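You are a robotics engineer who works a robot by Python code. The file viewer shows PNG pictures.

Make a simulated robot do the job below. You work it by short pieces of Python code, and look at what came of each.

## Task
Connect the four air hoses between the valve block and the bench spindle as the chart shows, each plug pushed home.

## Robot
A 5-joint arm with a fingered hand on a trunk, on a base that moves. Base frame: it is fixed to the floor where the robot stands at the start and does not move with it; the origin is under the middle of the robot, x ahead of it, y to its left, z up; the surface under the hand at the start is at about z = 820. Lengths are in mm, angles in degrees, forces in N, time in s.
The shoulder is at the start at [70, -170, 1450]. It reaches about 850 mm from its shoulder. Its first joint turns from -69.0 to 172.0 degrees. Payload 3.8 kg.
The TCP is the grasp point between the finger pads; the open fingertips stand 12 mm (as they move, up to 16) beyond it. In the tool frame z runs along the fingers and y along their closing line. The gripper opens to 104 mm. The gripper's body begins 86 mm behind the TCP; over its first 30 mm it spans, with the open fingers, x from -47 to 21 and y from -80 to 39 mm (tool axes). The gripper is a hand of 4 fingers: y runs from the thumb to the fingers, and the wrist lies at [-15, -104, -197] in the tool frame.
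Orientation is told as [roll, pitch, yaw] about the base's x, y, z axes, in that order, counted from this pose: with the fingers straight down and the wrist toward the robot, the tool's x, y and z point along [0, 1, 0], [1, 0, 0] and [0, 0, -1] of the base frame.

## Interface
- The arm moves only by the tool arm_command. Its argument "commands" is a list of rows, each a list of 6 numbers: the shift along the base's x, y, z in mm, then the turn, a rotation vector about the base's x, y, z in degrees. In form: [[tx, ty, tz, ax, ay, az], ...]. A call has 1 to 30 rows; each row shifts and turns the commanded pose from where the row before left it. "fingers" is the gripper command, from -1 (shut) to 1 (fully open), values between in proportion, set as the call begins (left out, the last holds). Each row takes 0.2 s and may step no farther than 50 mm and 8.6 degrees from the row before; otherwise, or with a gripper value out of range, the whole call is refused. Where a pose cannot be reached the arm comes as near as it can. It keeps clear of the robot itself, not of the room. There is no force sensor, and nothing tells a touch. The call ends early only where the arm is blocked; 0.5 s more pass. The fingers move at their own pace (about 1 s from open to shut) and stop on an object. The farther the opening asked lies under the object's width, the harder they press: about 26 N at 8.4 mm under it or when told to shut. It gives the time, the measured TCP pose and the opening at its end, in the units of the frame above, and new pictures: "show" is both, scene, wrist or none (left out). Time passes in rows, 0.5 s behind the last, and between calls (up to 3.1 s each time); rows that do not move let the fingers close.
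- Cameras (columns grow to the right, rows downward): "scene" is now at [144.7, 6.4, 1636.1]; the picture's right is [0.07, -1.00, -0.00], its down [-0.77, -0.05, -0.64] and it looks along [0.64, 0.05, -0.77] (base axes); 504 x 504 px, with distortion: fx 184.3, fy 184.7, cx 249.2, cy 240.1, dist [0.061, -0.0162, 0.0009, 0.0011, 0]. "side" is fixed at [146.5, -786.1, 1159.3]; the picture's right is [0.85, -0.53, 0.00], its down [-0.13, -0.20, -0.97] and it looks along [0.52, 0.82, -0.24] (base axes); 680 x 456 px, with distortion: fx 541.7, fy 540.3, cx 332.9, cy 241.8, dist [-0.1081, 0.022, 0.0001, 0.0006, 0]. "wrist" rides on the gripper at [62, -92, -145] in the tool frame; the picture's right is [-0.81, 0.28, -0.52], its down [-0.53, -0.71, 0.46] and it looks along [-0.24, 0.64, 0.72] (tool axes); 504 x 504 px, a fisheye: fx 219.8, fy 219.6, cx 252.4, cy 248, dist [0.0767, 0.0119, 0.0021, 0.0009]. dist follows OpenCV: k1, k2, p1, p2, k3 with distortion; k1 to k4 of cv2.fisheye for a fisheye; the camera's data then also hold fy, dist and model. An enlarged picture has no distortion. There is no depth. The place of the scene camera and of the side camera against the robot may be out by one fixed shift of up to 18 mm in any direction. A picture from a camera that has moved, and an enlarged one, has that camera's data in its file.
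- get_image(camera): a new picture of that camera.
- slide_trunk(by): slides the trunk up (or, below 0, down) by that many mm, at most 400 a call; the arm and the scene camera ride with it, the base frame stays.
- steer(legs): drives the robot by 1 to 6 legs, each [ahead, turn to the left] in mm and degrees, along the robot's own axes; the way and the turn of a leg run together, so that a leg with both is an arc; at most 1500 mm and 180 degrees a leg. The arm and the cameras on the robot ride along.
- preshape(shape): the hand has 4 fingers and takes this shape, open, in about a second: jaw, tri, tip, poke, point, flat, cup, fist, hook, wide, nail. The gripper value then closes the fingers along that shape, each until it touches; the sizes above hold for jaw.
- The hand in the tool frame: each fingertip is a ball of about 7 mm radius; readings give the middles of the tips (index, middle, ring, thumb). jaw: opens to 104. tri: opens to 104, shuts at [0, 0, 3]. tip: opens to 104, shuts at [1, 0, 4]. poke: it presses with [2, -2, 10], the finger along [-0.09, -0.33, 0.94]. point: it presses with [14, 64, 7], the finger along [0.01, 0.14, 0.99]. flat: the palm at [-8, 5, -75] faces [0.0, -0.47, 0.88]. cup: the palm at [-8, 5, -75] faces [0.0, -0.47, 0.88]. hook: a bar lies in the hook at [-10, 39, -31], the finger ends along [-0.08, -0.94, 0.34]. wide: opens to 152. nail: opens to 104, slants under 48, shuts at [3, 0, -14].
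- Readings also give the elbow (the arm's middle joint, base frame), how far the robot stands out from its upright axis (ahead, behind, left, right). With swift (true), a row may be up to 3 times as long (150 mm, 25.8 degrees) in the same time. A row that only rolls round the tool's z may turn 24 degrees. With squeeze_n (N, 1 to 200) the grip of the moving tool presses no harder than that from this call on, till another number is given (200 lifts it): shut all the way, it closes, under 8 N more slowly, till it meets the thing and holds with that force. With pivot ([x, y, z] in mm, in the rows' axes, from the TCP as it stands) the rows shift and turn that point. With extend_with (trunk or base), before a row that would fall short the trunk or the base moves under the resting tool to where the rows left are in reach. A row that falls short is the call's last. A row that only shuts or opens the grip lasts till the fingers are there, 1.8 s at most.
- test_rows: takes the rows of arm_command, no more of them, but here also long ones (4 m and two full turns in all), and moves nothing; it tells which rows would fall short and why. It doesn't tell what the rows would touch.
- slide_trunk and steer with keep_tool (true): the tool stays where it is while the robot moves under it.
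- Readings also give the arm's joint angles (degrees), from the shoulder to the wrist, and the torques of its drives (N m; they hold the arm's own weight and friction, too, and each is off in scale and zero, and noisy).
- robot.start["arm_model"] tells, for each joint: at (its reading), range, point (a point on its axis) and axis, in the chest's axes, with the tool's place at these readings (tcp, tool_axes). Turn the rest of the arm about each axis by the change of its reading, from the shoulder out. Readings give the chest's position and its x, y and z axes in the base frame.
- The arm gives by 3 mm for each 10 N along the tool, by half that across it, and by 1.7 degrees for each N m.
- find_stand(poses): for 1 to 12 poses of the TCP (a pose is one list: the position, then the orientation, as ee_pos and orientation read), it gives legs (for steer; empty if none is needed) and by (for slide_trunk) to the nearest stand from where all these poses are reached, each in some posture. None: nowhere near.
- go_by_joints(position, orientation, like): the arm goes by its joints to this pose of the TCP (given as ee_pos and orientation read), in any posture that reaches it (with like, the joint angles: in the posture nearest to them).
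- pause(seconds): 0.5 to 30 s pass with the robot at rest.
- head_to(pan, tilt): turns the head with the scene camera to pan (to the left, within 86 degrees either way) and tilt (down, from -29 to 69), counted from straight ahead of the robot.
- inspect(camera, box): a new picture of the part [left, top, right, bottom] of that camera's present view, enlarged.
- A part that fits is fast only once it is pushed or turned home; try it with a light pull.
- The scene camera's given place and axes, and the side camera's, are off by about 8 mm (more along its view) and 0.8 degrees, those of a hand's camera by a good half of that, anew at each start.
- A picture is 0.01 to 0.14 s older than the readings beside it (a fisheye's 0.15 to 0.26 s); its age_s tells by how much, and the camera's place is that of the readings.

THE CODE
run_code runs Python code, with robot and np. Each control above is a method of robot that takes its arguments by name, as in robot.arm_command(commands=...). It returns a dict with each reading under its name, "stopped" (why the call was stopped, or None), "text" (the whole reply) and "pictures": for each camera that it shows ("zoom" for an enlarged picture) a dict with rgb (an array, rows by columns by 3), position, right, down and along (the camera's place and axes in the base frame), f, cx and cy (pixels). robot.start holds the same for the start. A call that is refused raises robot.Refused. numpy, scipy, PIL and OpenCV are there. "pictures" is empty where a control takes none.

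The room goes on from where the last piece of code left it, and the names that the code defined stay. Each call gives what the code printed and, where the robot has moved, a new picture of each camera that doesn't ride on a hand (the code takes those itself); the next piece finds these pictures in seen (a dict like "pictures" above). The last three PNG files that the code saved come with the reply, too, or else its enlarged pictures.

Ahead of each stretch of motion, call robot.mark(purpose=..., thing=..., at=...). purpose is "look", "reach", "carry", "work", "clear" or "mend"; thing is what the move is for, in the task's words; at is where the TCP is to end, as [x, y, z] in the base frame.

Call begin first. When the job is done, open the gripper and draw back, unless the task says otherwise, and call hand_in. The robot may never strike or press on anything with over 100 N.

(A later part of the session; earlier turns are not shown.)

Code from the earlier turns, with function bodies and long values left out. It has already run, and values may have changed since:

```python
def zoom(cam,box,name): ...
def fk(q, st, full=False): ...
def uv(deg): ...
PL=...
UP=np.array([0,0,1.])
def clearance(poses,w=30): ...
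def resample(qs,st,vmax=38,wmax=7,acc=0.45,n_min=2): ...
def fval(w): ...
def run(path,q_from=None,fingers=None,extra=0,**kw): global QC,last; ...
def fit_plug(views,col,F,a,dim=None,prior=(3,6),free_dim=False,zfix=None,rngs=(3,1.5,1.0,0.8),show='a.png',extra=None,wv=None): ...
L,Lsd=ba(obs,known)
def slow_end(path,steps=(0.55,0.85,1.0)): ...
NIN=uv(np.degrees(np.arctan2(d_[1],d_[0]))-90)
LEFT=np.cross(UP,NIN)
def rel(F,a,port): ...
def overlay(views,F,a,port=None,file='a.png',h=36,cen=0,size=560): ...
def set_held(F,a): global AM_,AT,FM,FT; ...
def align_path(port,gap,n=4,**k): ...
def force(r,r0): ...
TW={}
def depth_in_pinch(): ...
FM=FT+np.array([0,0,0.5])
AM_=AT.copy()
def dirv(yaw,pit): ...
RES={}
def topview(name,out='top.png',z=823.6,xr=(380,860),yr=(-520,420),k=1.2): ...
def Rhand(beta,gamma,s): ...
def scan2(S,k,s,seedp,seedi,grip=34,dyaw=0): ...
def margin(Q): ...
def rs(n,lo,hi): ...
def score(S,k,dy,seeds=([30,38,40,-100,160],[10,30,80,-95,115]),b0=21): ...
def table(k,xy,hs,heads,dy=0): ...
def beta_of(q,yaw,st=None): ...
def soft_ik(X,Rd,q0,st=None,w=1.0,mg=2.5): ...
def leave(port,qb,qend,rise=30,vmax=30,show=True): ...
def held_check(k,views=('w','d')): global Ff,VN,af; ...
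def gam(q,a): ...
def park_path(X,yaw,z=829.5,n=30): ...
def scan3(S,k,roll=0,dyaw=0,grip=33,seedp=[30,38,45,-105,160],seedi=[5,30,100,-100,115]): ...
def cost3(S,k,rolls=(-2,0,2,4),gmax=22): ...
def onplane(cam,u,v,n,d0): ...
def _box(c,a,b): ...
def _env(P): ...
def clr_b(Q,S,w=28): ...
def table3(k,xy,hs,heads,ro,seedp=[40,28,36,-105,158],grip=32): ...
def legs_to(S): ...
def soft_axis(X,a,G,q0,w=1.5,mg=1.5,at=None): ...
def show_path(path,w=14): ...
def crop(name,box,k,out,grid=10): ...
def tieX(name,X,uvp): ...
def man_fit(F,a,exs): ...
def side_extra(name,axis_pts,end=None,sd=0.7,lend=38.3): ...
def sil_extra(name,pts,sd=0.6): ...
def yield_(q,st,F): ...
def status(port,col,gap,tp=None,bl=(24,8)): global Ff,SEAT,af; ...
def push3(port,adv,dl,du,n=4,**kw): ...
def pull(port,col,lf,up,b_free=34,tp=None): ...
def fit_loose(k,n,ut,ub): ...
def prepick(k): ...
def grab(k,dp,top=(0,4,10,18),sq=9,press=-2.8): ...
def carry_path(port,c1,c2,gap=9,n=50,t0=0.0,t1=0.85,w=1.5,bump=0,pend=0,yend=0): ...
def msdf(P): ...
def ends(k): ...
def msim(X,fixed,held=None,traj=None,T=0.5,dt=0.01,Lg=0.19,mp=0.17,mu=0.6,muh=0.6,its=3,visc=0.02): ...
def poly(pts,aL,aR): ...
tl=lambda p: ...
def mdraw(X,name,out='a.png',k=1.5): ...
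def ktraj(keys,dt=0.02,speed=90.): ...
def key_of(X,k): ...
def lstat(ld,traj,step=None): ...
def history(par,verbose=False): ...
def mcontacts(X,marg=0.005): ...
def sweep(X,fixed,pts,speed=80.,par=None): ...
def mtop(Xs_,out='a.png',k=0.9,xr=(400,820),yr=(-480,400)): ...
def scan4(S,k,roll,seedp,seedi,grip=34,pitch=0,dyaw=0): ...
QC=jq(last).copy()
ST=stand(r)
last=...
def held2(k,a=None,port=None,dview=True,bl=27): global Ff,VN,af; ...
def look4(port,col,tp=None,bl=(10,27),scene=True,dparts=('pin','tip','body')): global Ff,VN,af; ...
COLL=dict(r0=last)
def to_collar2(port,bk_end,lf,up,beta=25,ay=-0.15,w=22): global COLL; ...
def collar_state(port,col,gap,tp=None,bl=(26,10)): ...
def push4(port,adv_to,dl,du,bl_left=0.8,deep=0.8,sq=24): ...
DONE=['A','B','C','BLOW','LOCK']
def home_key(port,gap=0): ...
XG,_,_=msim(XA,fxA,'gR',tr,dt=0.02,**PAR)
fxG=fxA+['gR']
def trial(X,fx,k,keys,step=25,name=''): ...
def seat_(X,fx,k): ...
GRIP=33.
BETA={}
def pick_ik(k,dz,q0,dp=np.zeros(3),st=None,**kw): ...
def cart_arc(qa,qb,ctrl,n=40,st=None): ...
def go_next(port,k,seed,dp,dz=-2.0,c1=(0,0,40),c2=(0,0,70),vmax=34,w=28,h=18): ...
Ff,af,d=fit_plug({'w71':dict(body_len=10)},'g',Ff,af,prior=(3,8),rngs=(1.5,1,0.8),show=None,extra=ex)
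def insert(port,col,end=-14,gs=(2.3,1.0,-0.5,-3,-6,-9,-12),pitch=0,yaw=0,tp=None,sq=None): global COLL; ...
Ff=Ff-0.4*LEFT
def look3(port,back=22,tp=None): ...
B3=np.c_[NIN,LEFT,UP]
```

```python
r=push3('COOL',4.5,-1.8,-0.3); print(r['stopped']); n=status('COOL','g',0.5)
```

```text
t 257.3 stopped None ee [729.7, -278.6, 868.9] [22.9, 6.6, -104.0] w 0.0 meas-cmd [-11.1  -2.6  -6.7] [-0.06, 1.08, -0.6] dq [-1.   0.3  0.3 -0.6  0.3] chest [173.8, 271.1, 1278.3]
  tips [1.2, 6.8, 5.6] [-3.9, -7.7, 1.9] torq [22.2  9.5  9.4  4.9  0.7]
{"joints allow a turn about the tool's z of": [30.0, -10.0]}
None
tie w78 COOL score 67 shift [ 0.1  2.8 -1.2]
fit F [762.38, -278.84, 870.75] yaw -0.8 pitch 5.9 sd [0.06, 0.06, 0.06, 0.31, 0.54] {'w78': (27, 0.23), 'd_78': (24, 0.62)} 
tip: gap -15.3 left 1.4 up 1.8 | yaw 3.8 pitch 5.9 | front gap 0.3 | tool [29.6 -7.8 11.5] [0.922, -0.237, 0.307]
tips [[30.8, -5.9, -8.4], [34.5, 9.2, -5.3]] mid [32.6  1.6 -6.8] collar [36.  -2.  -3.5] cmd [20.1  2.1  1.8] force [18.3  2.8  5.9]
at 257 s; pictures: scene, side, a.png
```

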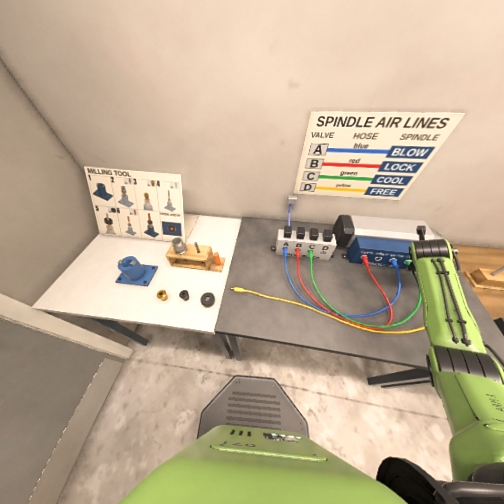

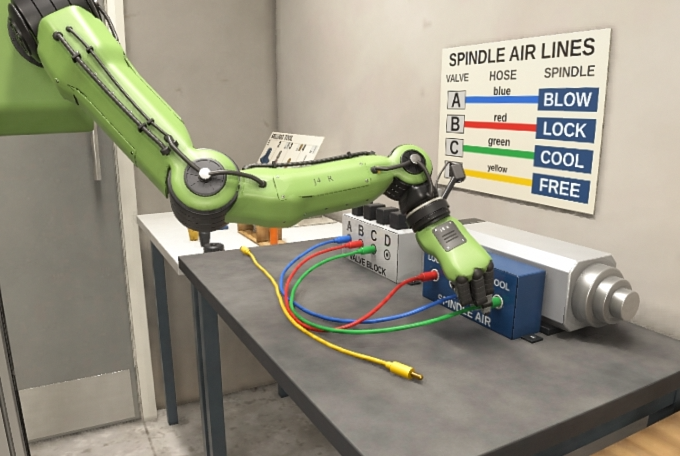

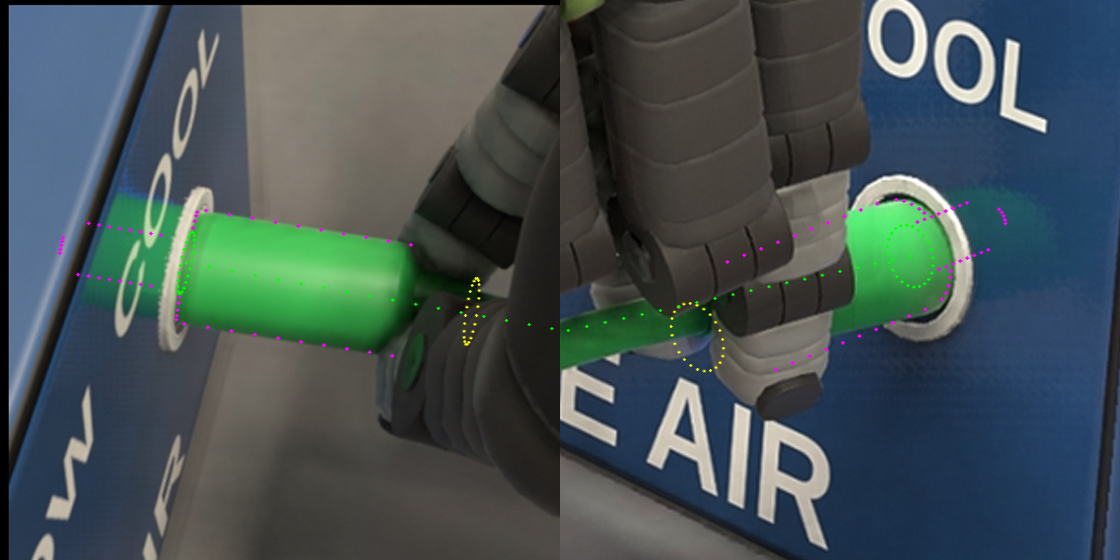

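```python
n=pull('COOL','g',1.0,0.0,b_free=32.5)
```

```text
t 258.6 stopped None ee [725.4, -278.9, 871.0] [24.4, 5.2, -103.4] w 0.0 meas-cmd [ 3.  -3.4 -1. ] [-0.11, -0.18, -0.17] dq [ 0.2  0.1 -0.5  0.5  0.1] chest [178.8, 268.7, 1278.9]
  tips [2.5, 4.9, 4.8] [-1.4, -11.1, 3.8] torq [ 9.4 11.5  2.6 -0.7 -0. ]
{"joints allow a turn about the tool's z of": [20.0, -10.0]}
tie w79 COOL score 87 shift [ 2.1  2.6 -0.9]
fit F [763.08, -278.86, 870.77] yaw -5.9 pitch 0.5 sd [0.09, 0.06, 0.06, 0.29, 0.46] {'w79': (24, 0.3), 'd_79': (28, 0.39)} 
tip: gap -16.1 left 0.1 up 0.3 | yaw -1.4 pitch 0.5 | front gap -0.4 | tool [32.9 -8.7 16.1] [0.901, -0.13, 0.413]
tips [[31.7, -5.0, -4.3], [33.2, 11.4, -3.5]] mid [32.5  3.2 -3.9] collar [35.6  1.3 -0.1] cmd [38.5  1.  -1.8] force [-7.   1.7  2.4]
at 259 s; pictures: scene, side, a.png
```

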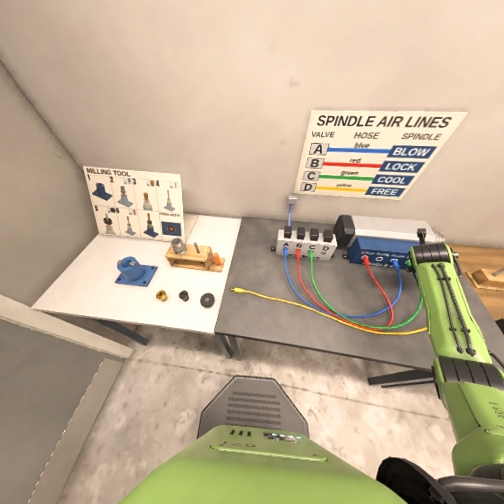

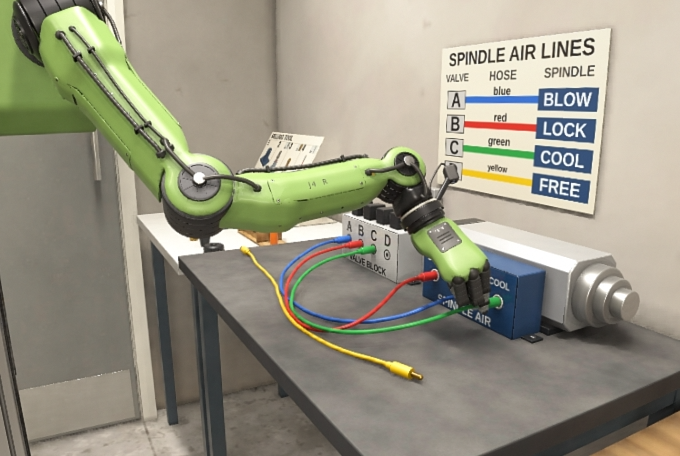

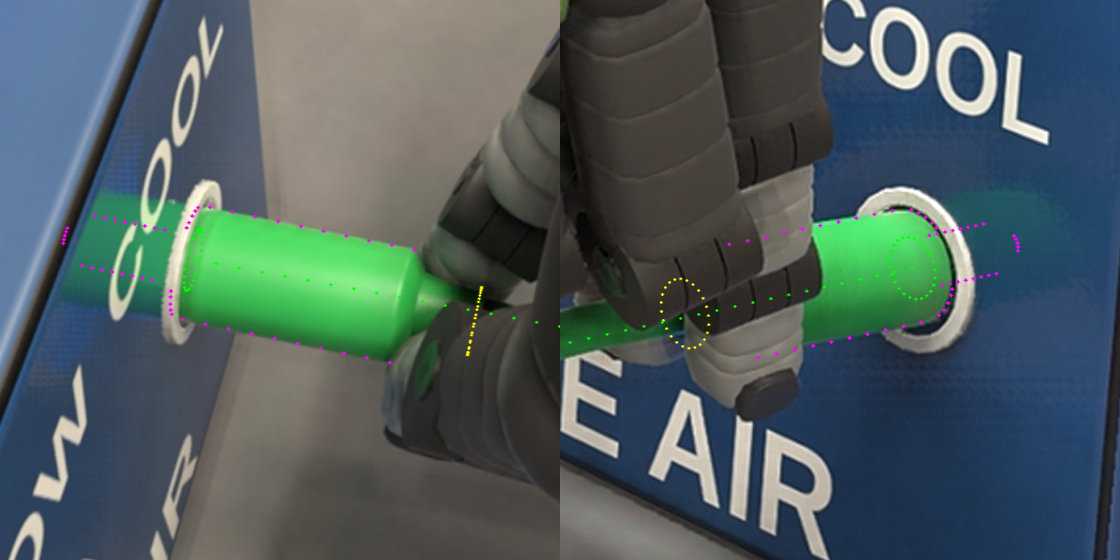

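```python
DONE.append('COOL')
```

```text
at 259 s; pictures: none, as the robot has not moved
```

```python
z=zoom('side',[375,350,515,444],'d_y9')
print(PL['yR'],TW.get('yR'),BETA, GRIP)
```

```text
d_y9 4.58 times; it has an f, cx and cy of its own 2483.0 -185.7 -499.6 (455, 680, 3)
(array([ 566.2, -338.4,  828. ]), -74.47738207481197) None {'gR': 21.0} 33.0
at 259 s; pictures: d_y9.png
```

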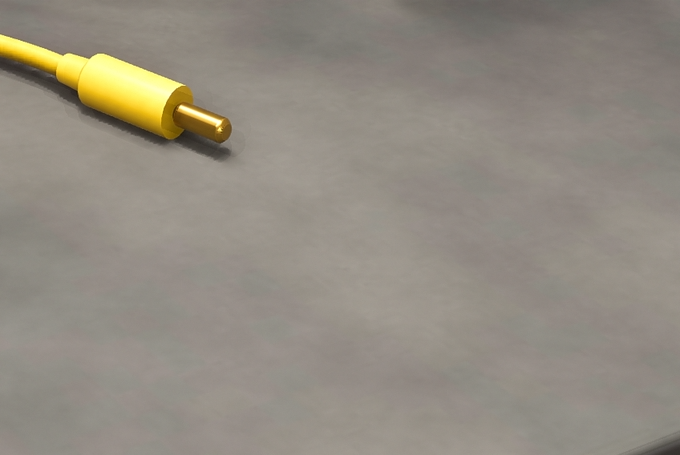

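```python
fit_loose('yR','d_y9',(225,129),(62,68)); print(RES['yR'],PL['yR'])
z=zoom('side',[220,220,520,421],'d_ov9')
z=zoom('scene',[215,215,445,365],'s_ov9')
```

```text
fit F [562.9, -320.95, 828.4] yaw -76.2 pitch -0.0 sd [0.09, 0.13, 0.05, 0.35, 0.11] {'d_y9': (40, 0.34)} 
(array([ 562.9, -321. ,  828.4]), array([ 0.2, -1. , -0. ])) (array([ 564.8, -339.2,  828. ]), -76.22353837936228)
d_ov9 2.21 times; it has an f, cx and cy of its own 1196.3 255.1 48.7 (455, 680, 3)
s_ov9 2.28 times; it has an f, cx and cy of its own 420.7 77.9 141.8 (504, 504, 3)
at 259 s; pictures: d_ov9.png, s_ov9.png
```

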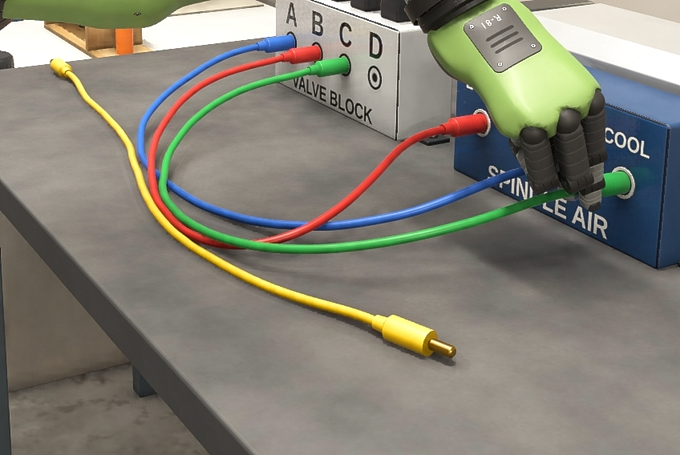

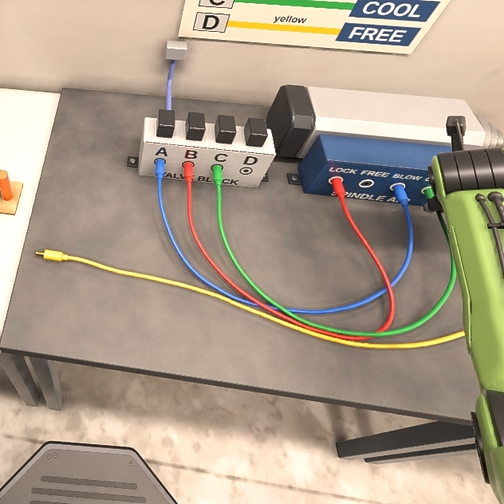

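```python
for h in (1279,1300,1320):
    for roll in (-3,0,1.5,3,6):
        S=np.array([[ST[0],ST[1],ST[2],h]])
        Q,beta,Q2,g,m=scan4(S,'yR',roll,np.array([13,35,66,-106,150.]),QC,grip=33)
        print(h,roll,Q[0].round(0),beta.round(1),Q2[0].round(0),g.round(1),m.round(1),margin(Q)[0].round(0))
```

```text
1279 -3 [  31.   38.   49. -113.  139.] [8.4] [ 35.  27.  67. -96.  82.] [13.7] [2.5] [97. 61. 47.  2. 33.]
1279 0 [  22.   38.   62. -112.  149.] [18.3] [ 27.  28.  77. -91.  91.] [10.8] [2.8] [88. 61. 60.  3. 23.]
1279 1.5 [  20.   38.   65. -112.  152.] [21.4] [ 25.  29.  80. -89.  93.] [10.3] [3.5] [86. 61. 63.  3. 20.]
1279 3 [  18.   38.   68. -111.  155.] [24.1] [ 23.  29.  82. -87.  96.] [10.] [4.2] [84. 61. 66.  4. 17.]
1279 6 [  14.   38.   73. -109.  160.] [28.6] [ 20.  30.  85. -84. 100.] [9.7] [6.] [80. 61. 71.  6. 12.]
1300 -3 [  36.   37.   36. -107.  135.] [nan] [ 24.  28.  77. -85.  94.] [10.9] [7.9] [102.  60.  34.   8.  37.]
1300 0 [  24.   37.   55. -108.  147.] [15.9] [ 28.  27.  72. -89.  89.] [11.9] [6.6] [90. 60. 53.  7. 25.]
1300 1.5 [  21.   37.   60. -108.  151.] [19.4] [ 26.  28.  75. -87.  92.] [11.2] [7.1] [87. 60. 58.  7. 21.]
1300 3 [  19.   37.   63. -107.  154.] [22.2] [ 23.  28.  77. -85.  95.] [10.8] [7.7] [85. 60. 61.  8. 18.]
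1300 6 [  15.   37.   68. -106.  159.] [26.9] [ 20.  29.  81. -82.  99.] [10.6] [9.3] [81. 60. 66.  9. 13.]
1320 -3 [  33.   36.   38. -105.  138.] [nan] [ 23.  27.  74. -82.  95.] [11.6] [10.1] [99. 59. 36. 10. 34.]
1320 0 [  27.   36.   47. -104.  145.] [12.9] [ 30.  26.  65. -87.  87.] [13.2] [10.9] [93. 59. 45. 11. 27.]
1320 1.5 [  23.   36.   53. -104.  149.] [17.] [ 27.  27.  70. -85.  90.] [12.3] [10.9] [89. 59. 51. 11. 23.]
1320 3 [  21.   36.   57. -104.  153.] [20.2] [ 25.  27.  72. -83.  93.] [11.8] [11.4] [87. 59. 55. 11. 19.]
1320 6 [  16.   36.   63. -102.  158.] [25.1] [ 21.  28.  76. -79.  98.] [11.4] [12.8] [82. 59. 61. 13. 14.]
at 259 s; pictures: none, as the robot has not moved
```

```python
def key_path(keys,port,gap=9,n=60,w=1.5,pend=0,yend=0):
    p,R=fk(QC,ST);G=FM-18*AM_;G0=p+R@G;a0=R@AM_;y1=np.degrees(np.arctan2(NIN[1],NIN[0]))+yend;a3=dirv(y1,pend);G3=L[port]-gap*NIN-(15.65+18)*a3
    K=np.array([[*G0,np.degrees(np.arctan2(a0[1],a0[0])),np.degrees(np.arcsin(a0[2]))],*keys,[*G3,y1,pend]],float)
    ds=np.maximum(np.linalg.norm(np.diff(K[:,:3],axis=0),axis=1),np.abs(np.diff(K[:,3]))*2.5);s=np.r_[0,np.cumsum(ds)]
    from scipy.interpolate import CubicSpline
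    f=CubicSpline(s,K,bc_type='natural');out=[QC];q=QC
    for u in np.linspace(0,s[-1],n+1)[1:]:
        k=f(u);q=soft_axis(k[:3],dirv(k[3],k[4]),G,q,w);out.append(q)
    return out
_sv=(QC.copy(),ST.copy(),FM.copy(),AM_.copy())
keysY=[(572,-300,872,-62,6),(610,-282,896,-44,8),(660,-245,905,-24,8),(697,-200,897,-10,5)]
for h,roll in ((1279,2.5),(1310,3.5)):
    ST=_sv[1].copy();ST[3]=h;TW['yR']=(0,roll)
    QC=pick_ik('yR',17,np.array([18,38,68,-111,155.]));p,R=fk(QC,ST);tip,yaw=PL['yR'];q_=pick_ik('yR',-2,QC);p_,R_=fk(q_,ST)
    FM=R_.T@(np.array(tip)-15.65*uv(yaw)-p_);AM_=R_.T@uv(yaw);print(h,'beta',beta_of(q_,yaw),q_,QC)
    d=key_path(keysY,'FREE');path=slow_end(resample(d,ST,vmax=20,wmax=5.5),(0.7,1.0))
    for q in path[::2]:
        p,R=fk(q,ST);a=R@AM_;print((p+R@(FM-18*AM_)).round(0),'yaw %.0f pitch %.0f roll %.0f'%(np.degrees(np.arctan2(a[1],a[0])),np.degrees(np.arcsin(a[2])),gam(q,0)),q.round(0),{k:v[0] for k,v in clearance([(p,R)],14).items() if v[0]<30})
QC,ST,FM,AM_=_sv
```

```text
1279 beta 23.091988413606195 [  18.4   37.8   66.9 -110.7  153.7] [  17.6   38.8   71.1 -113.7  154.3]
[ 558. -306.  850.] yaw -75 pitch 2 roll 3 [  17.   39.   73. -114.  154.] {'table': 19.9}
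[ 567. -302.  866.] yaw -66 pitch 5 roll 4 [  11.   41.   83. -112.  151.] {}
[ 584. -295.  883.] yaw -55 pitch 7 roll 5 [   8.   43.   90. -108.  146.] {}
[ 609. -282.  896.] yaw -44 pitch 8 roll 5 [   7.   43.   95. -104.  139.] {}
[ 637. -265.  903.] yaw -33 pitch 8 roll 5 [  7.  43.  97. -98. 131.] {}
[ 664. -241.  905.] yaw -22 pitch 8 roll 5 [  8.  41.  98. -93. 122.] {}
[ 688. -210.  901.] yaw -13 pitch 6 roll 5 [ 10.  37.  98. -90. 112.] {'plugBLOW': 21.6}
[ 714. -186.  884.] yaw -7 pitch 2 roll 7 [ 15.  33.  93. -88. 103.] {'plugBLOW': 16.2}
[ 727. -177.  872.] yaw -5 pitch 0 roll 9 [ 18.  30.  88. -87.  99.] {'plugBLOW': 15.9, 'plugLOCK': 25.7}
1310 beta 21.911328258303747 [  19.2   36.2   60.8 -104.9  154. ] [  17.8   37.2   65.9 -108.2  155. ]
[ 558. -306.  850.] yaw -75 pitch 2 roll 4 [  17.   37.   68. -108.  155.] {'table': 19.5}
[ 567. -302.  866.] yaw -66 pitch 5 roll 5 [  11.   39.   78. -107.  151.] {}
[ 584. -295.  882.] yaw -55 pitch 7 roll 6 [   7.   41.   86. -103.  146.] {}
[ 609. -282.  896.] yaw -44 pitch 8 roll 6 [  6.  41.  90. -99. 139.] {}
[ 637. -266.  903.] yaw -33 pitch 8 roll 7 [  6.  41.  93. -94. 131.] {}
[ 664. -241.  905.] yaw -23 pitch 8 roll 7 [  7.  39.  94. -89. 122.] {}
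[ 688. -210.  901.] yaw -13 pitch 6 roll 7 [  9.  36.  94. -86. 112.] {'plugBLOW': 21.3}
[ 714. -186.  884.] yaw -7 pitch 2 roll 9 [ 14.  31.  88. -84. 103.] {'plugBLOW': 16.1}
[ 727. -177.  872.] yaw -5 pitch 0 roll 10 [ 18.  29.  83. -83.  99.] {'plugBLOW': 15.4, 'plugLOCK': 25.8}
at 259 s; pictures: none, as the robot has not moved
```

```python
TW['yR']=(0,2.2);GRIP=33.0;dpY=np.array([-0.7,-1.5,-0.5])
path,ok=go_next('COOL','yR',np.array([18,38,68,-111,155.]),dpY,dz=-2.3,c1=(-30,-12,28),c2=(35,0,32));print(ok)
```

```text
15 [[727.0, -275.0, 870.0], [727.0, -275.0, 870.0], [725.0, -276.0, 880.0], [713.0, -278.0, 898.0], [691.0, -284.0, 902.0], [669.0, -289.0, 900.0], [649.0, -293.0, 895.0], [631.0, -297.0, 889.0], [614.0, -300.0, 881.0], [597.0, -302.0, 873.0], [581.0, -304.0, 864.0], [565.0, -305.0, 853.0], [558.0, -306.0, 836.0], [558.0, -306.0, 829.0], [558.0, -306.0, 826.0]] {'spin': (27.5, 0, 0), 'table': (-1.8, 12, 1), 'plugBLOW': (18.1, 0, 0), 'plugCOOL': (11.7, 0, 0)} [  19.    37.6   66.4 -111.1  153. ] beta 22.4 roll 2.2
[[22.0, 37.0, 75.0, -82.0, 103.0], [19.0, 40.0, 82.0, -92.0, 112.0], [17.0, 41.0, 83.0, -101.0, 124.0], [17.0, 41.0, 81.0, -107.0, 135.0], [17.0, 40.0, 76.0, -112.0, 145.0], [18.0, 38.0, 69.0, -113.0, 153.0], [19.0, 38.0, 66.0, -111.0, 153.0]]
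every row is in reach
True
at 259 s; pictures: scene, side
```

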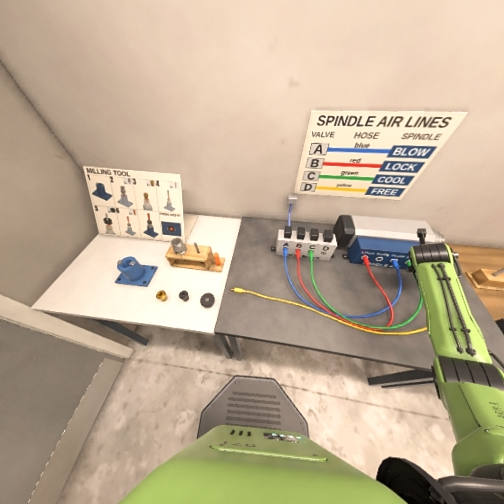

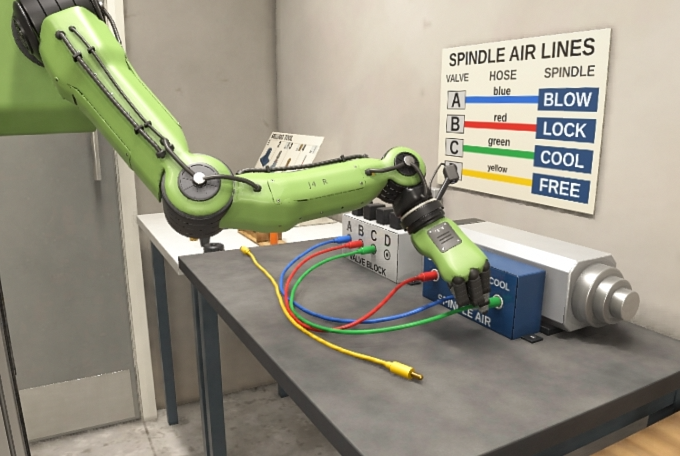

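```python
robot.mark(purpose='reach',thing='right plug of the yellow hose',at=fk(path[-1],ST)[0].round(0).tolist())
r=run(path,fingers=fval(28)); Fp,ap=prepick('yR')
```

```text
t 261.9 stopped None ee [553.6, -306.6, 832.8] [22.7, 2.1, -166.6] w 28.8 meas-cmd [-3.1 -2.4  3.5] [-0.34, 0.02, -0.39] dq [ 0.1  0.4 -0.1 -0.2 -0.2] chest [176.0, 270.7, 1278.7]
  tips [1.2, 20.0, 4.0] [0.7, -22.3, 2.8] torq [ 8.3  8.3  0.9  0.7 -0. ]
{"joints allow a turn about the tool's z of": [0.0, 0.0]}
fit F [560.95, -323.64, 828.4] yaw -76.4 pitch -0.1 sd [0.04, 0.05, 0.05, 0.23, 0.11] {'w80': (50, 0.71)} 
tips (behind front, left of axis, z) [[15.7, -23.0, 828.8], [16.5, 19.2, 831.3]]
at 262 s; pictures: scene, side, a.png
```

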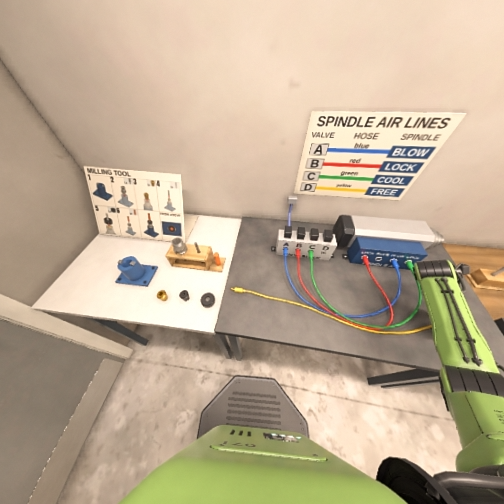

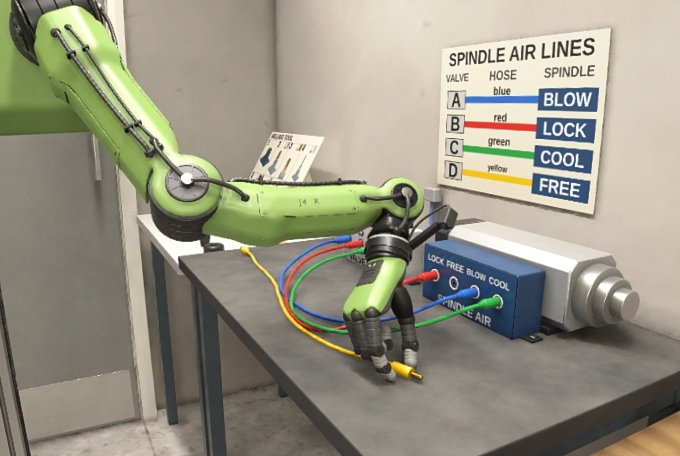

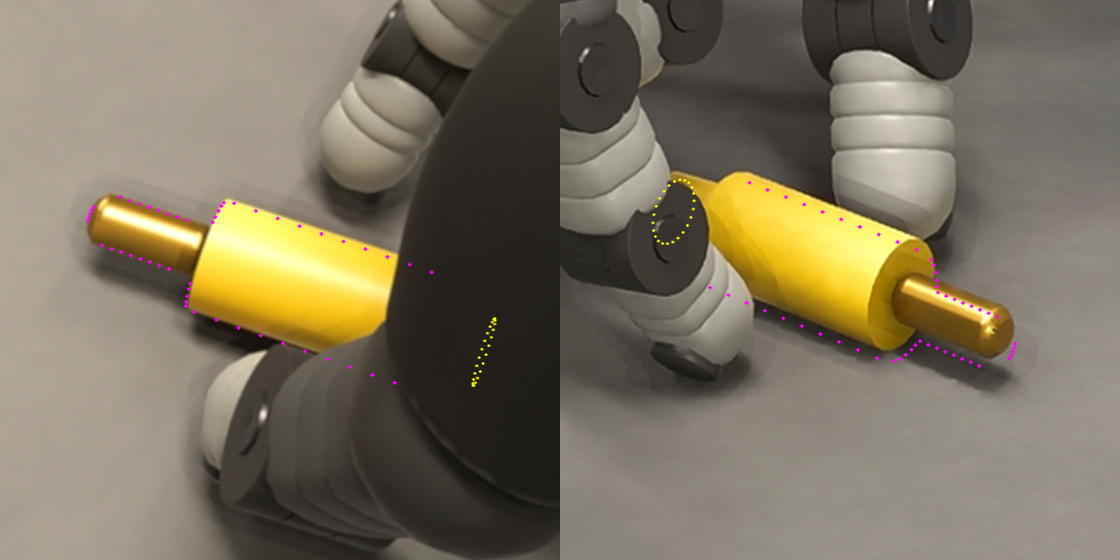

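```python
a_=uv(PL['yR'][1]);n_=np.cross(UP,a_);dpY2=dpY-1.5*n_+1.0*a_
robot.mark(purpose='carry',thing='right plug of the yellow hose',at=(L['FREE']-43*NIN).round(0).tolist())
r=grab('yR',dpY2,top=(0,4,10,16),sq=11,press=-2.6); held_check('yR'); depth_in_pinch()
```

```text
t 264.1 stopped None ee [557.1, -305.8, 845.3] [23.4, 2.0, -166.7] w 11.1 meas-cmd [-0.8 -3.  -2.3] [0.11, 0.23, -0.47] dq [ 0.3  0.1 -0.9  0.2 -0. ] chest [177.1, 269.2, 1280.1]
  tips [0.8, 12.4, 3.7] [0.9, -11.9, 3.4] torq [ 9.7 12.9  2.6 -0.   0.2]
{"joints allow a turn about the tool's z of": [0.0, 0.0]}
fit F [560.74, -324.66, 843.12] yaw -76.5 pitch 2.4 sd [0.02, 0.04, 0.03, 0.17, 0.22] {'w81': (50, 0.36), 'd_81': (36, 0.37)} 
tool [16.8  0.9  9.6] [0.933, -0.005, 0.359]
grip 17.0 behind the front; axis beyond the tips by -0.1; tips 24.3 apart
at 264 s; pictures: scene, side, a.png
```

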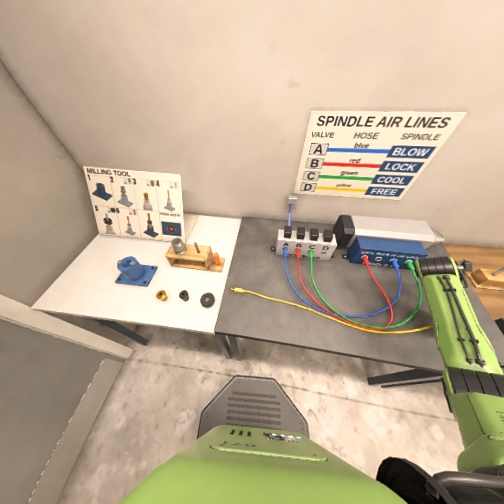

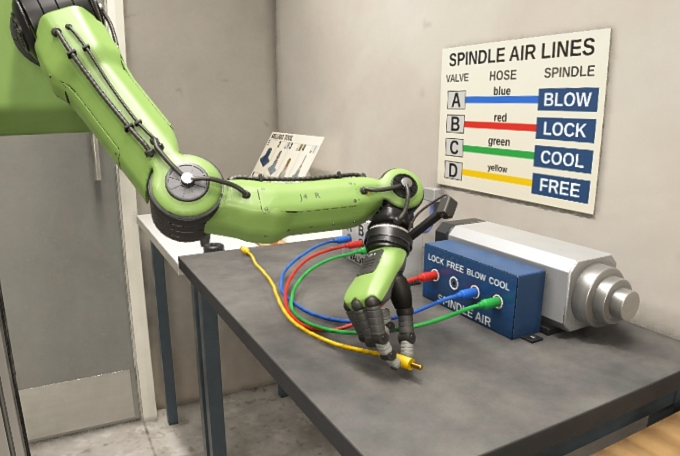

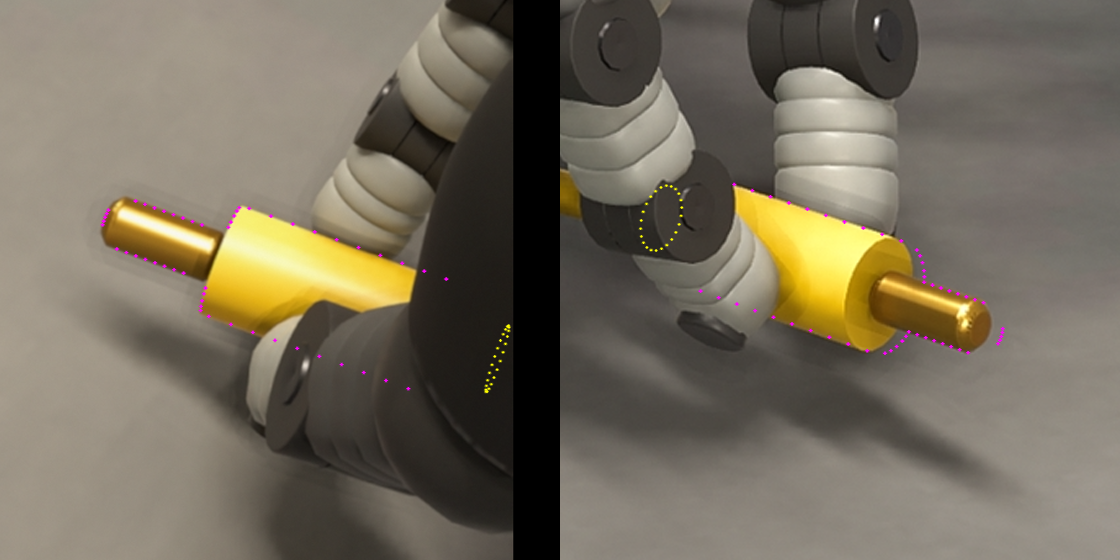

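```python
set_held(Ff,af)
keysY=[(573,-299,869,-63,6),(606,-286,891,-47,8),(660,-248,904,-24,8),(697,-200,896,-10,5)]
d=key_path(keysY,'FREE',gap=9);path=slow_end(resample(d,ST,vmax=19,wmax=5.2),(0.7,1.0));ok=show_path(path)
try:
    print(fxG); X2=trial(XG,fxG,'yR',[(558,-306,846,-76,2)]+keysY+[(728,-177,870.6,-4.6,0)],step=20)
except Exception as e: print('sim',e)
```

```text
[ 558. -307.  844.] yaw -75 pitch 3 roll 3 [  17.   39.   72. -114.  153.] {'table': 18.3} tip 116
[ 562. -305.  852.] yaw -72 pitch 4 roll 3 [  15.   39.   77. -113.  152.] {'table': 25.6} tip 109
[ 568. -301.  863.] yaw -67 pitch 5 roll 4 [  13.   40.   82. -113.  149.] {} tip 99
[ 575. -298.  871.] yaw -62 pitch 6 roll 4 [  11.   41.   86. -112.  147.] {} tip 89
[ 585. -294.  879.] yaw -57 pitch 7 roll 4 [  10.   42.   89. -110.  144.] {} tip 79
[ 596. -290.  886.] yaw -52 pitch 8 roll 5 [   9.   42.   92. -108.  141.] {} tip 68
[ 607. -285.  892.] yaw -46 pitch 8 roll 5 [   9.   42.   93. -106.  138.] {} tip 59
[ 619. -279.  896.] yaw -41 pitch 8 roll 5 [   8.   43.   95. -104.  135.] {} tip 51
[ 631. -272.  900.] yaw -36 pitch 8 roll 5 [   8.   42.   96. -102.  131.] {} tip 46
[ 644. -263.  902.] yaw -31 pitch 8 roll 4 [  8.  42.  97. -99. 127.] {} tip 41
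[ 656. -253.  904.] yaw -26 pitch 8 roll 4 [  8.  41.  98. -97. 123.] {} tip 39
[ 668. -239.  904.] yaw -21 pitch 8 roll 4 [  9.  40.  99. -95. 119.] {} tip 43
[ 679. -224.  903.] yaw -16 pitch 7 roll 4 [ 10.  39.  99. -94. 114.] {} tip 35
[ 690. -208.  900.] yaw -12 pitch 6 roll 5 [ 11.  37.  99. -92. 110.] {'plugBLOW': 24.7} tip 31
[ 702. -195.  893.] yaw -9 pitch 4 roll 6 [ 13.  35.  97. -91. 105.] {'plugBLOW': 20.2} tip 32
[ 714. -185.  883.] yaw -7 pitch 2 roll 7 [ 15.  32.  93. -90. 101.] {'plugBLOW': 20.5} tip 22
[ 724. -179.  874.] yaw -5 pitch 1 roll 8 [ 18.  31.  89. -90.  98.] {'plugBLOW': 23.1, 'plugLOCK': 26.1} tip 13
[ 727. -177.  872.] yaw -5 pitch 0 roll 9 [ 18.  30.  88. -89.  98.] {'plugBLOW': 22.0, 'plugLOCK': 23.7} tip 10
[ 728. -177.  871.] yaw -5 pitch 0 roll 9 [ 19.  30.  88. -89.  97.] {'plugBLOW': 21.3, 'plugLOCK': 22.7} tip 9
19 every row is in reach
['bL', 'rL', 'gL', 'bR', 'rR', 'gR']
 yR min x 515 min z 823
   [ 558. -305.  835.] yaw  -75 F ax/left/up [-0.86, -0.02, -0.33] M nose-up 9 yaw -0
   [ 560. -305.  855.] yaw  -74 F ax/left/up [-0.68, -0.02, -0.43] M nose-up 19 yaw -2
   [ 573. -299.  869.] yaw  -63 F ax/left/up [-0.49, 0.11, -0.41] M nose-up 19 yaw -17
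   [ 593. -291.  885.] yaw  -53 F ax/left/up [-0.29, 0.13, -0.39] M nose-up 19 yaw -24
   [ 617. -280.  895.] yaw  -42 F ax/left/up [-0.18, 0.13, -0.4] M nose-up 22 yaw -29
   [ 643. -262.  902.] yaw  -31 F ax/left/up [-0.1, 0.09, -0.4] M nose-up 24 yaw -29
   [ 667. -240.  904.] yaw  -21 F ax/left/up [0.06, -0.07, -0.35] M nose-up 23 yaw -19
   [ 687. -212.  899.] yaw  -13 F ax/left/up [0.13, -0.2, -0.32] M nose-up 22 yaw -7
   [ 706. -192.  891.] yaw   -8 F ax/left/up [0.11, -0.2, -0.32] M nose-up 21 yaw -5
   [ 723. -180.  876.] yaw   -5 F ax/left/up [0.03, -0.14, -0.34] M nose-up 20 yaw -8
   [ 728. -177.  871.] yaw   -5 F ax/left/up [0.07, -0.14, -0.34] M nose-up 20 yaw -9
   [ 728. -177.  871.] yaw   -5 F ax/left/up [0.07, -0.14, -0.34] M nose-up 20 yaw -9
at 264 s; pictures: scene, side
```

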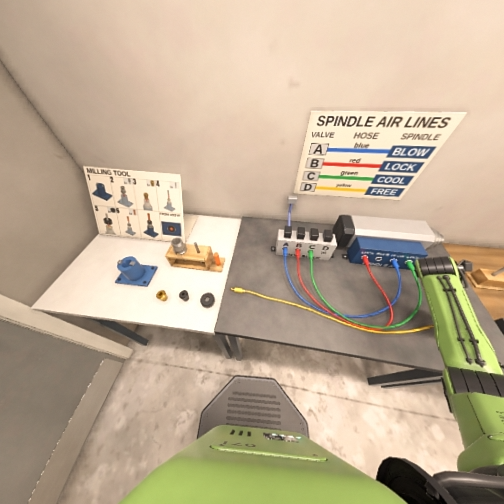

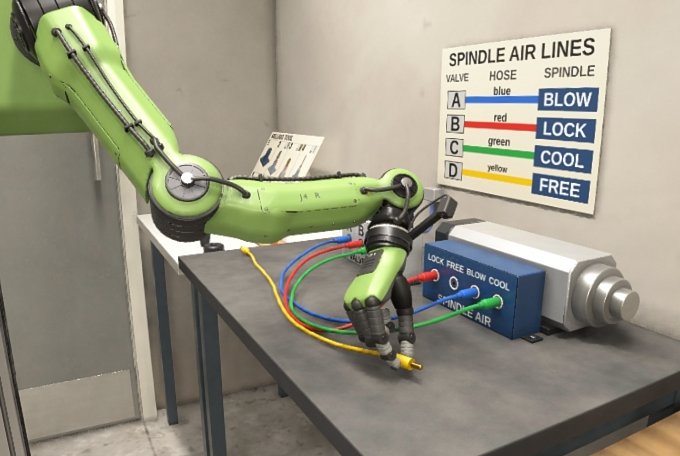

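```python
robot.mark(purpose='carry',thing='right plug of the yellow hose, to port FREE',at=fk(path[-1],ST)[0].round(0).tolist())
r=run(path,fingers=-1,squeeze_n=14)
```

```text
t 268.6 stopped None ee [722.6, -177.7, 873.8] [21.2, 8.6, -94.8] w 9.9 meas-cmd [-1.9 -3.1 -2.4] [-0.08, -0.01, -0.38] dq [-0.1  0.2 -0.2  0.2  0.2] chest [177.3, 269.3, 1280.1]
  tips [0.2, 13.4, 4.3] [-1.0, -11.3, 2.7] torq [11.2  9.9  3.9  0.7  0.2]
{"joints allow a turn about the tool's z of": [20.0, 0.0]}
at 269 s; pictures: scene, side
```

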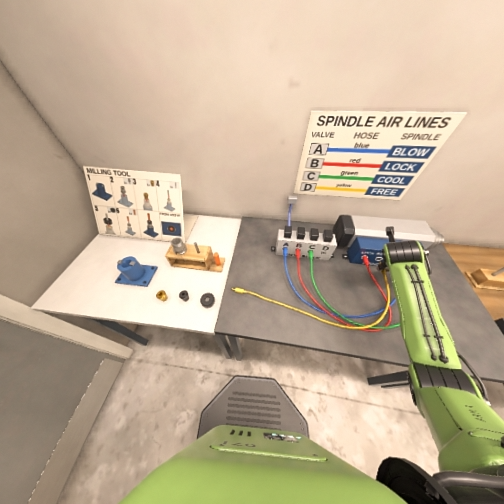

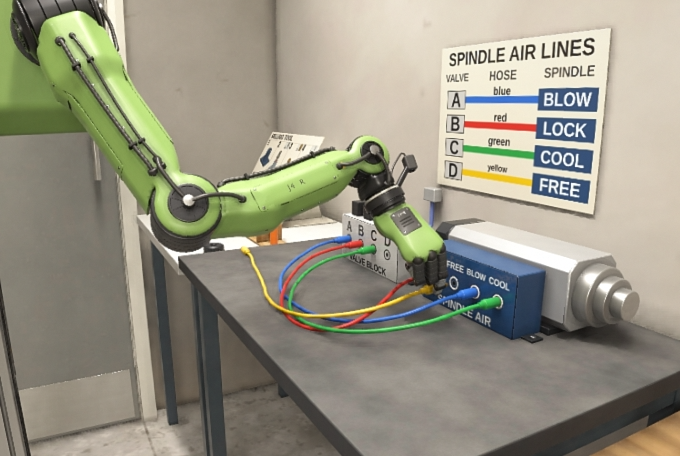

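```python
look4('FREE','y'); depth_in_pinch()
```

```text
tie w82 FREE score 123 shift [ 0.4  1.3 -0.4]
tie d_82 FREE score 176 shift [-0.  -0.2 -0.4]
tie s_82 FREE score 131 shift [ 0.1  0.3 -0.1]
fit F [747.8, -177.44, 870.58] yaw -6.0 pitch -5.4 sd [0.07, 0.06, 0.13, 0.41, 0.87] {'w82': (25, 0.32), 'd_82': (10, 0.47), 's_82': (9, 0.22)} 
tip: gap 7.3 left 0.3 up -1.5 | yaw -1.4 pitch -5.4 | front gap 22.9 | tool [22.1 -1.9 12.4] [0.896, 0.035, 0.443]
tips [[46.0, -12.9, -3.1], [47.6, 11.4, 1.6]]
grip 24.0 behind the front; axis beyond the tips by -1.9; tips 24.8 apart
at 269 s; pictures: a.png
```

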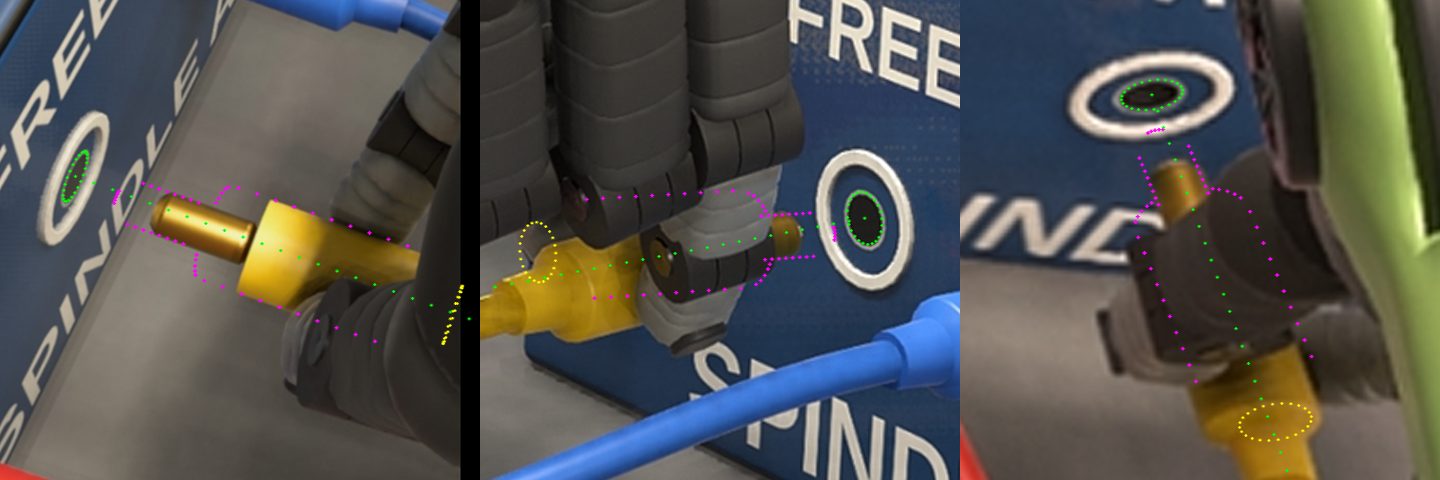

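```python
F0=L['FREE']-29.5*NIN-1.0*UP+0*LEFT;a0=dirv(-5,7)
Ff,af,d=fit_plug(VN,'y',F0,a0,prior=(3,8),rngs=(2.5,1.5,1,0.8),show=None);overlay(list(VN),Ff,af,'FREE',size=480,cen=-4);rel(Ff,af,'FREE');depth_in_pinch()
```

```text
fit F [741.87, -177.72, 868.66] yaw -3.2 pitch 1.7 sd [0.04, 0.05, 0.11, 0.18, 0.28] {'w82': (50, 0.46), 'd_82': (15, 1.1), 's_82': (10, 0.24)} 
tip: gap 13.1 left 0.3 up -1.5 | yaw 1.4 pitch 1.7 | front gap 28.8 | tool [16.  -0.8 11.9] [0.941, -0.032, 0.337]
grip 18.3 behind the front; axis beyond the tips by 2.4; tips 24.8 apart
at 269 s; pictures: a.png
```

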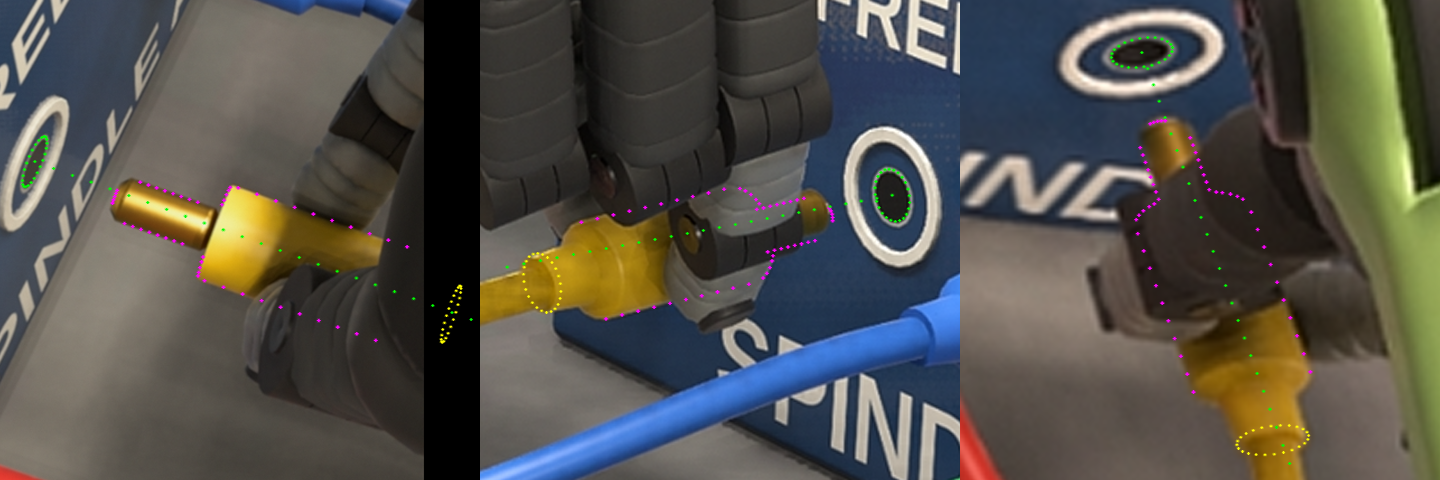

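```python
F1,a1,d=fit_plug(VN,'y',Ff+0.6*UP,dirv(-3.5,3.5),prior=(3,8),rngs=(1,0.8,0.8),show=None);overlay(['d_82'],F1,a1,'FREE',size=900,cen=-8);rel(F1,a1,'FREE')
```

```text
fit F [741.85, -177.55, 869.08] yaw -2.8 pitch 2.7 sd [0.04, 0.04, 0.08, 0.16, 0.22] {'w82': (50, 0.45), 'd_82': (17, 1.24), 's_82': (13, 0.26)} 
tip: gap 13.2 left 0.6 up -0.8 | yaw 1.7 pitch 2.7 | front gap 28.8 | tool [16.1 -1.  11.5] [0.946, -0.041, 0.322]
at 269 s; pictures: a.png
```

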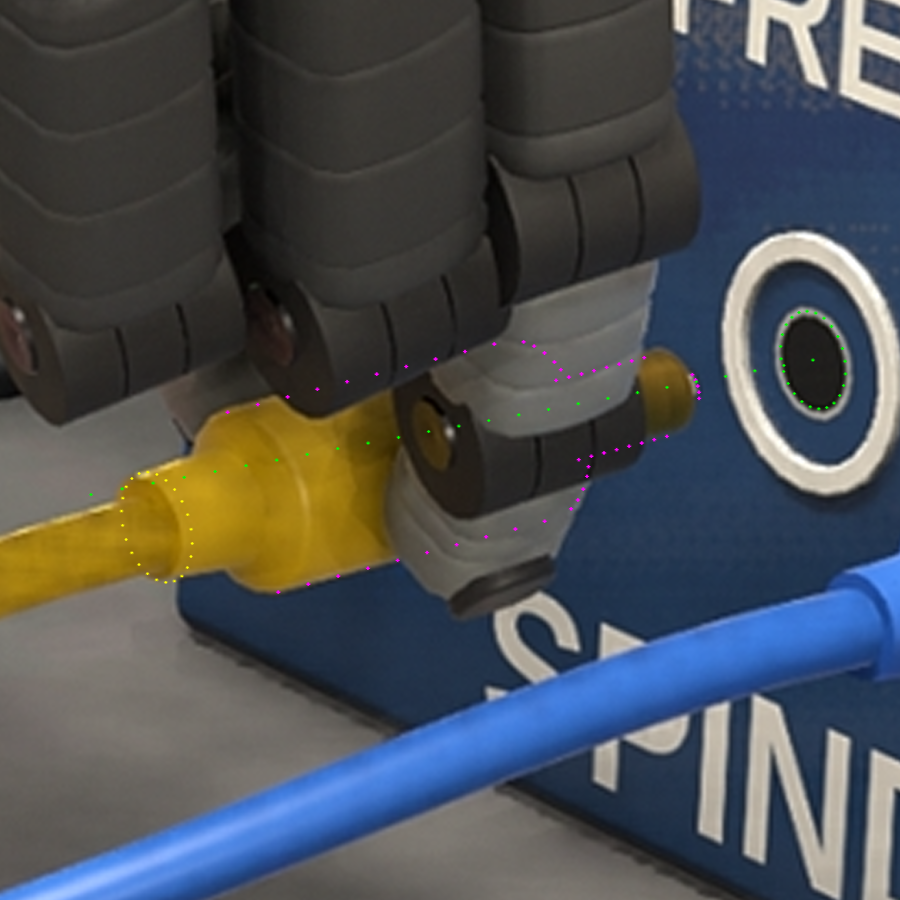

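```python
Ff,af=F1+0.15*UP,a1;set_held(Ff,af)
path=align_path('FREE',2.5,n=4,pitch=-0.5);ok=show_path(path,11)
if ok:
    r=run(path); look4('FREE','y')
```

```text
[ 727. -177.  869.] yaw -3 pitch 2 roll 9 [ 20.  30.  86. -90.  97.] {'plugBLOW': 21.8, 'plugLOCK': 24.2} tip 11
[ 729. -177.  870.] yaw -4 pitch 1 roll 10 [ 22.  29.  85. -91.  96.] {'plugBLOW': 22.3, 'plugLOCK': 22.8} tip 8
[ 732. -177.  871.] yaw -5 pitch -0 roll 10 [ 23.  29.  83. -92.  95.] {'spin': 28.5, 'plugBLOW': 22.8, 'plugLOCK': 23.0} tip 5
[ 735. -177.  871.] yaw -5 pitch -0 roll 11 [ 24.  29.  82. -92.  95.] {'spin': 25.8, 'plugBLOW': 22.4, 'plugLOCK': 23.0} tip 3
4 every row is in reach
t 269.9 stopped None ee [733.7, -179.2, 876.4] [18.0, 10.4, -97.0] w 10.2 meas-cmd [-1.9 -3.9 -2.3] [-0.21, -0.13, -0.35] dq [-0.2  0.1 -0.1  0.3  0.4] chest [177.1, 269.2, 1280.1]
  tips [0.2, 13.4, 4.3] [0.2, -10.6, 1.4] torq [12.8  8.8  3.3  0.6  0.1]
{"joints allow a turn about the tool's z of": [30.0, 0.0]}
tie w83 FREE score 80 shift [ 0.1  1.4 -0.5]
tie d_83 FREE score 129 shift [-0.1  0.  -0.2]
tie s_83 FREE score 82 shift [-0.1  0.  -0. ]
fit F [751.57, -179.44, 869.99] yaw -7.7 pitch -2.1 sd [0.05, 0.03, 0.07, 0.17, 0.25] {'w83': (50, 0.3), 'd_83': (19, 0.68), 's_83': (6, 0.22)} 
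tip: gap 3.4 left -1.8 up -1.2 | yaw -3.1 pitch -2.1 | front gap 19.0 | tool [14.8 -0.7 11.8] [0.94, 0.019, 0.341]
tips [[35.8, -13.3, -1.0], [35.7, 9.8, 6.0]]
at 270 s; pictures: scene, side, a.png
```

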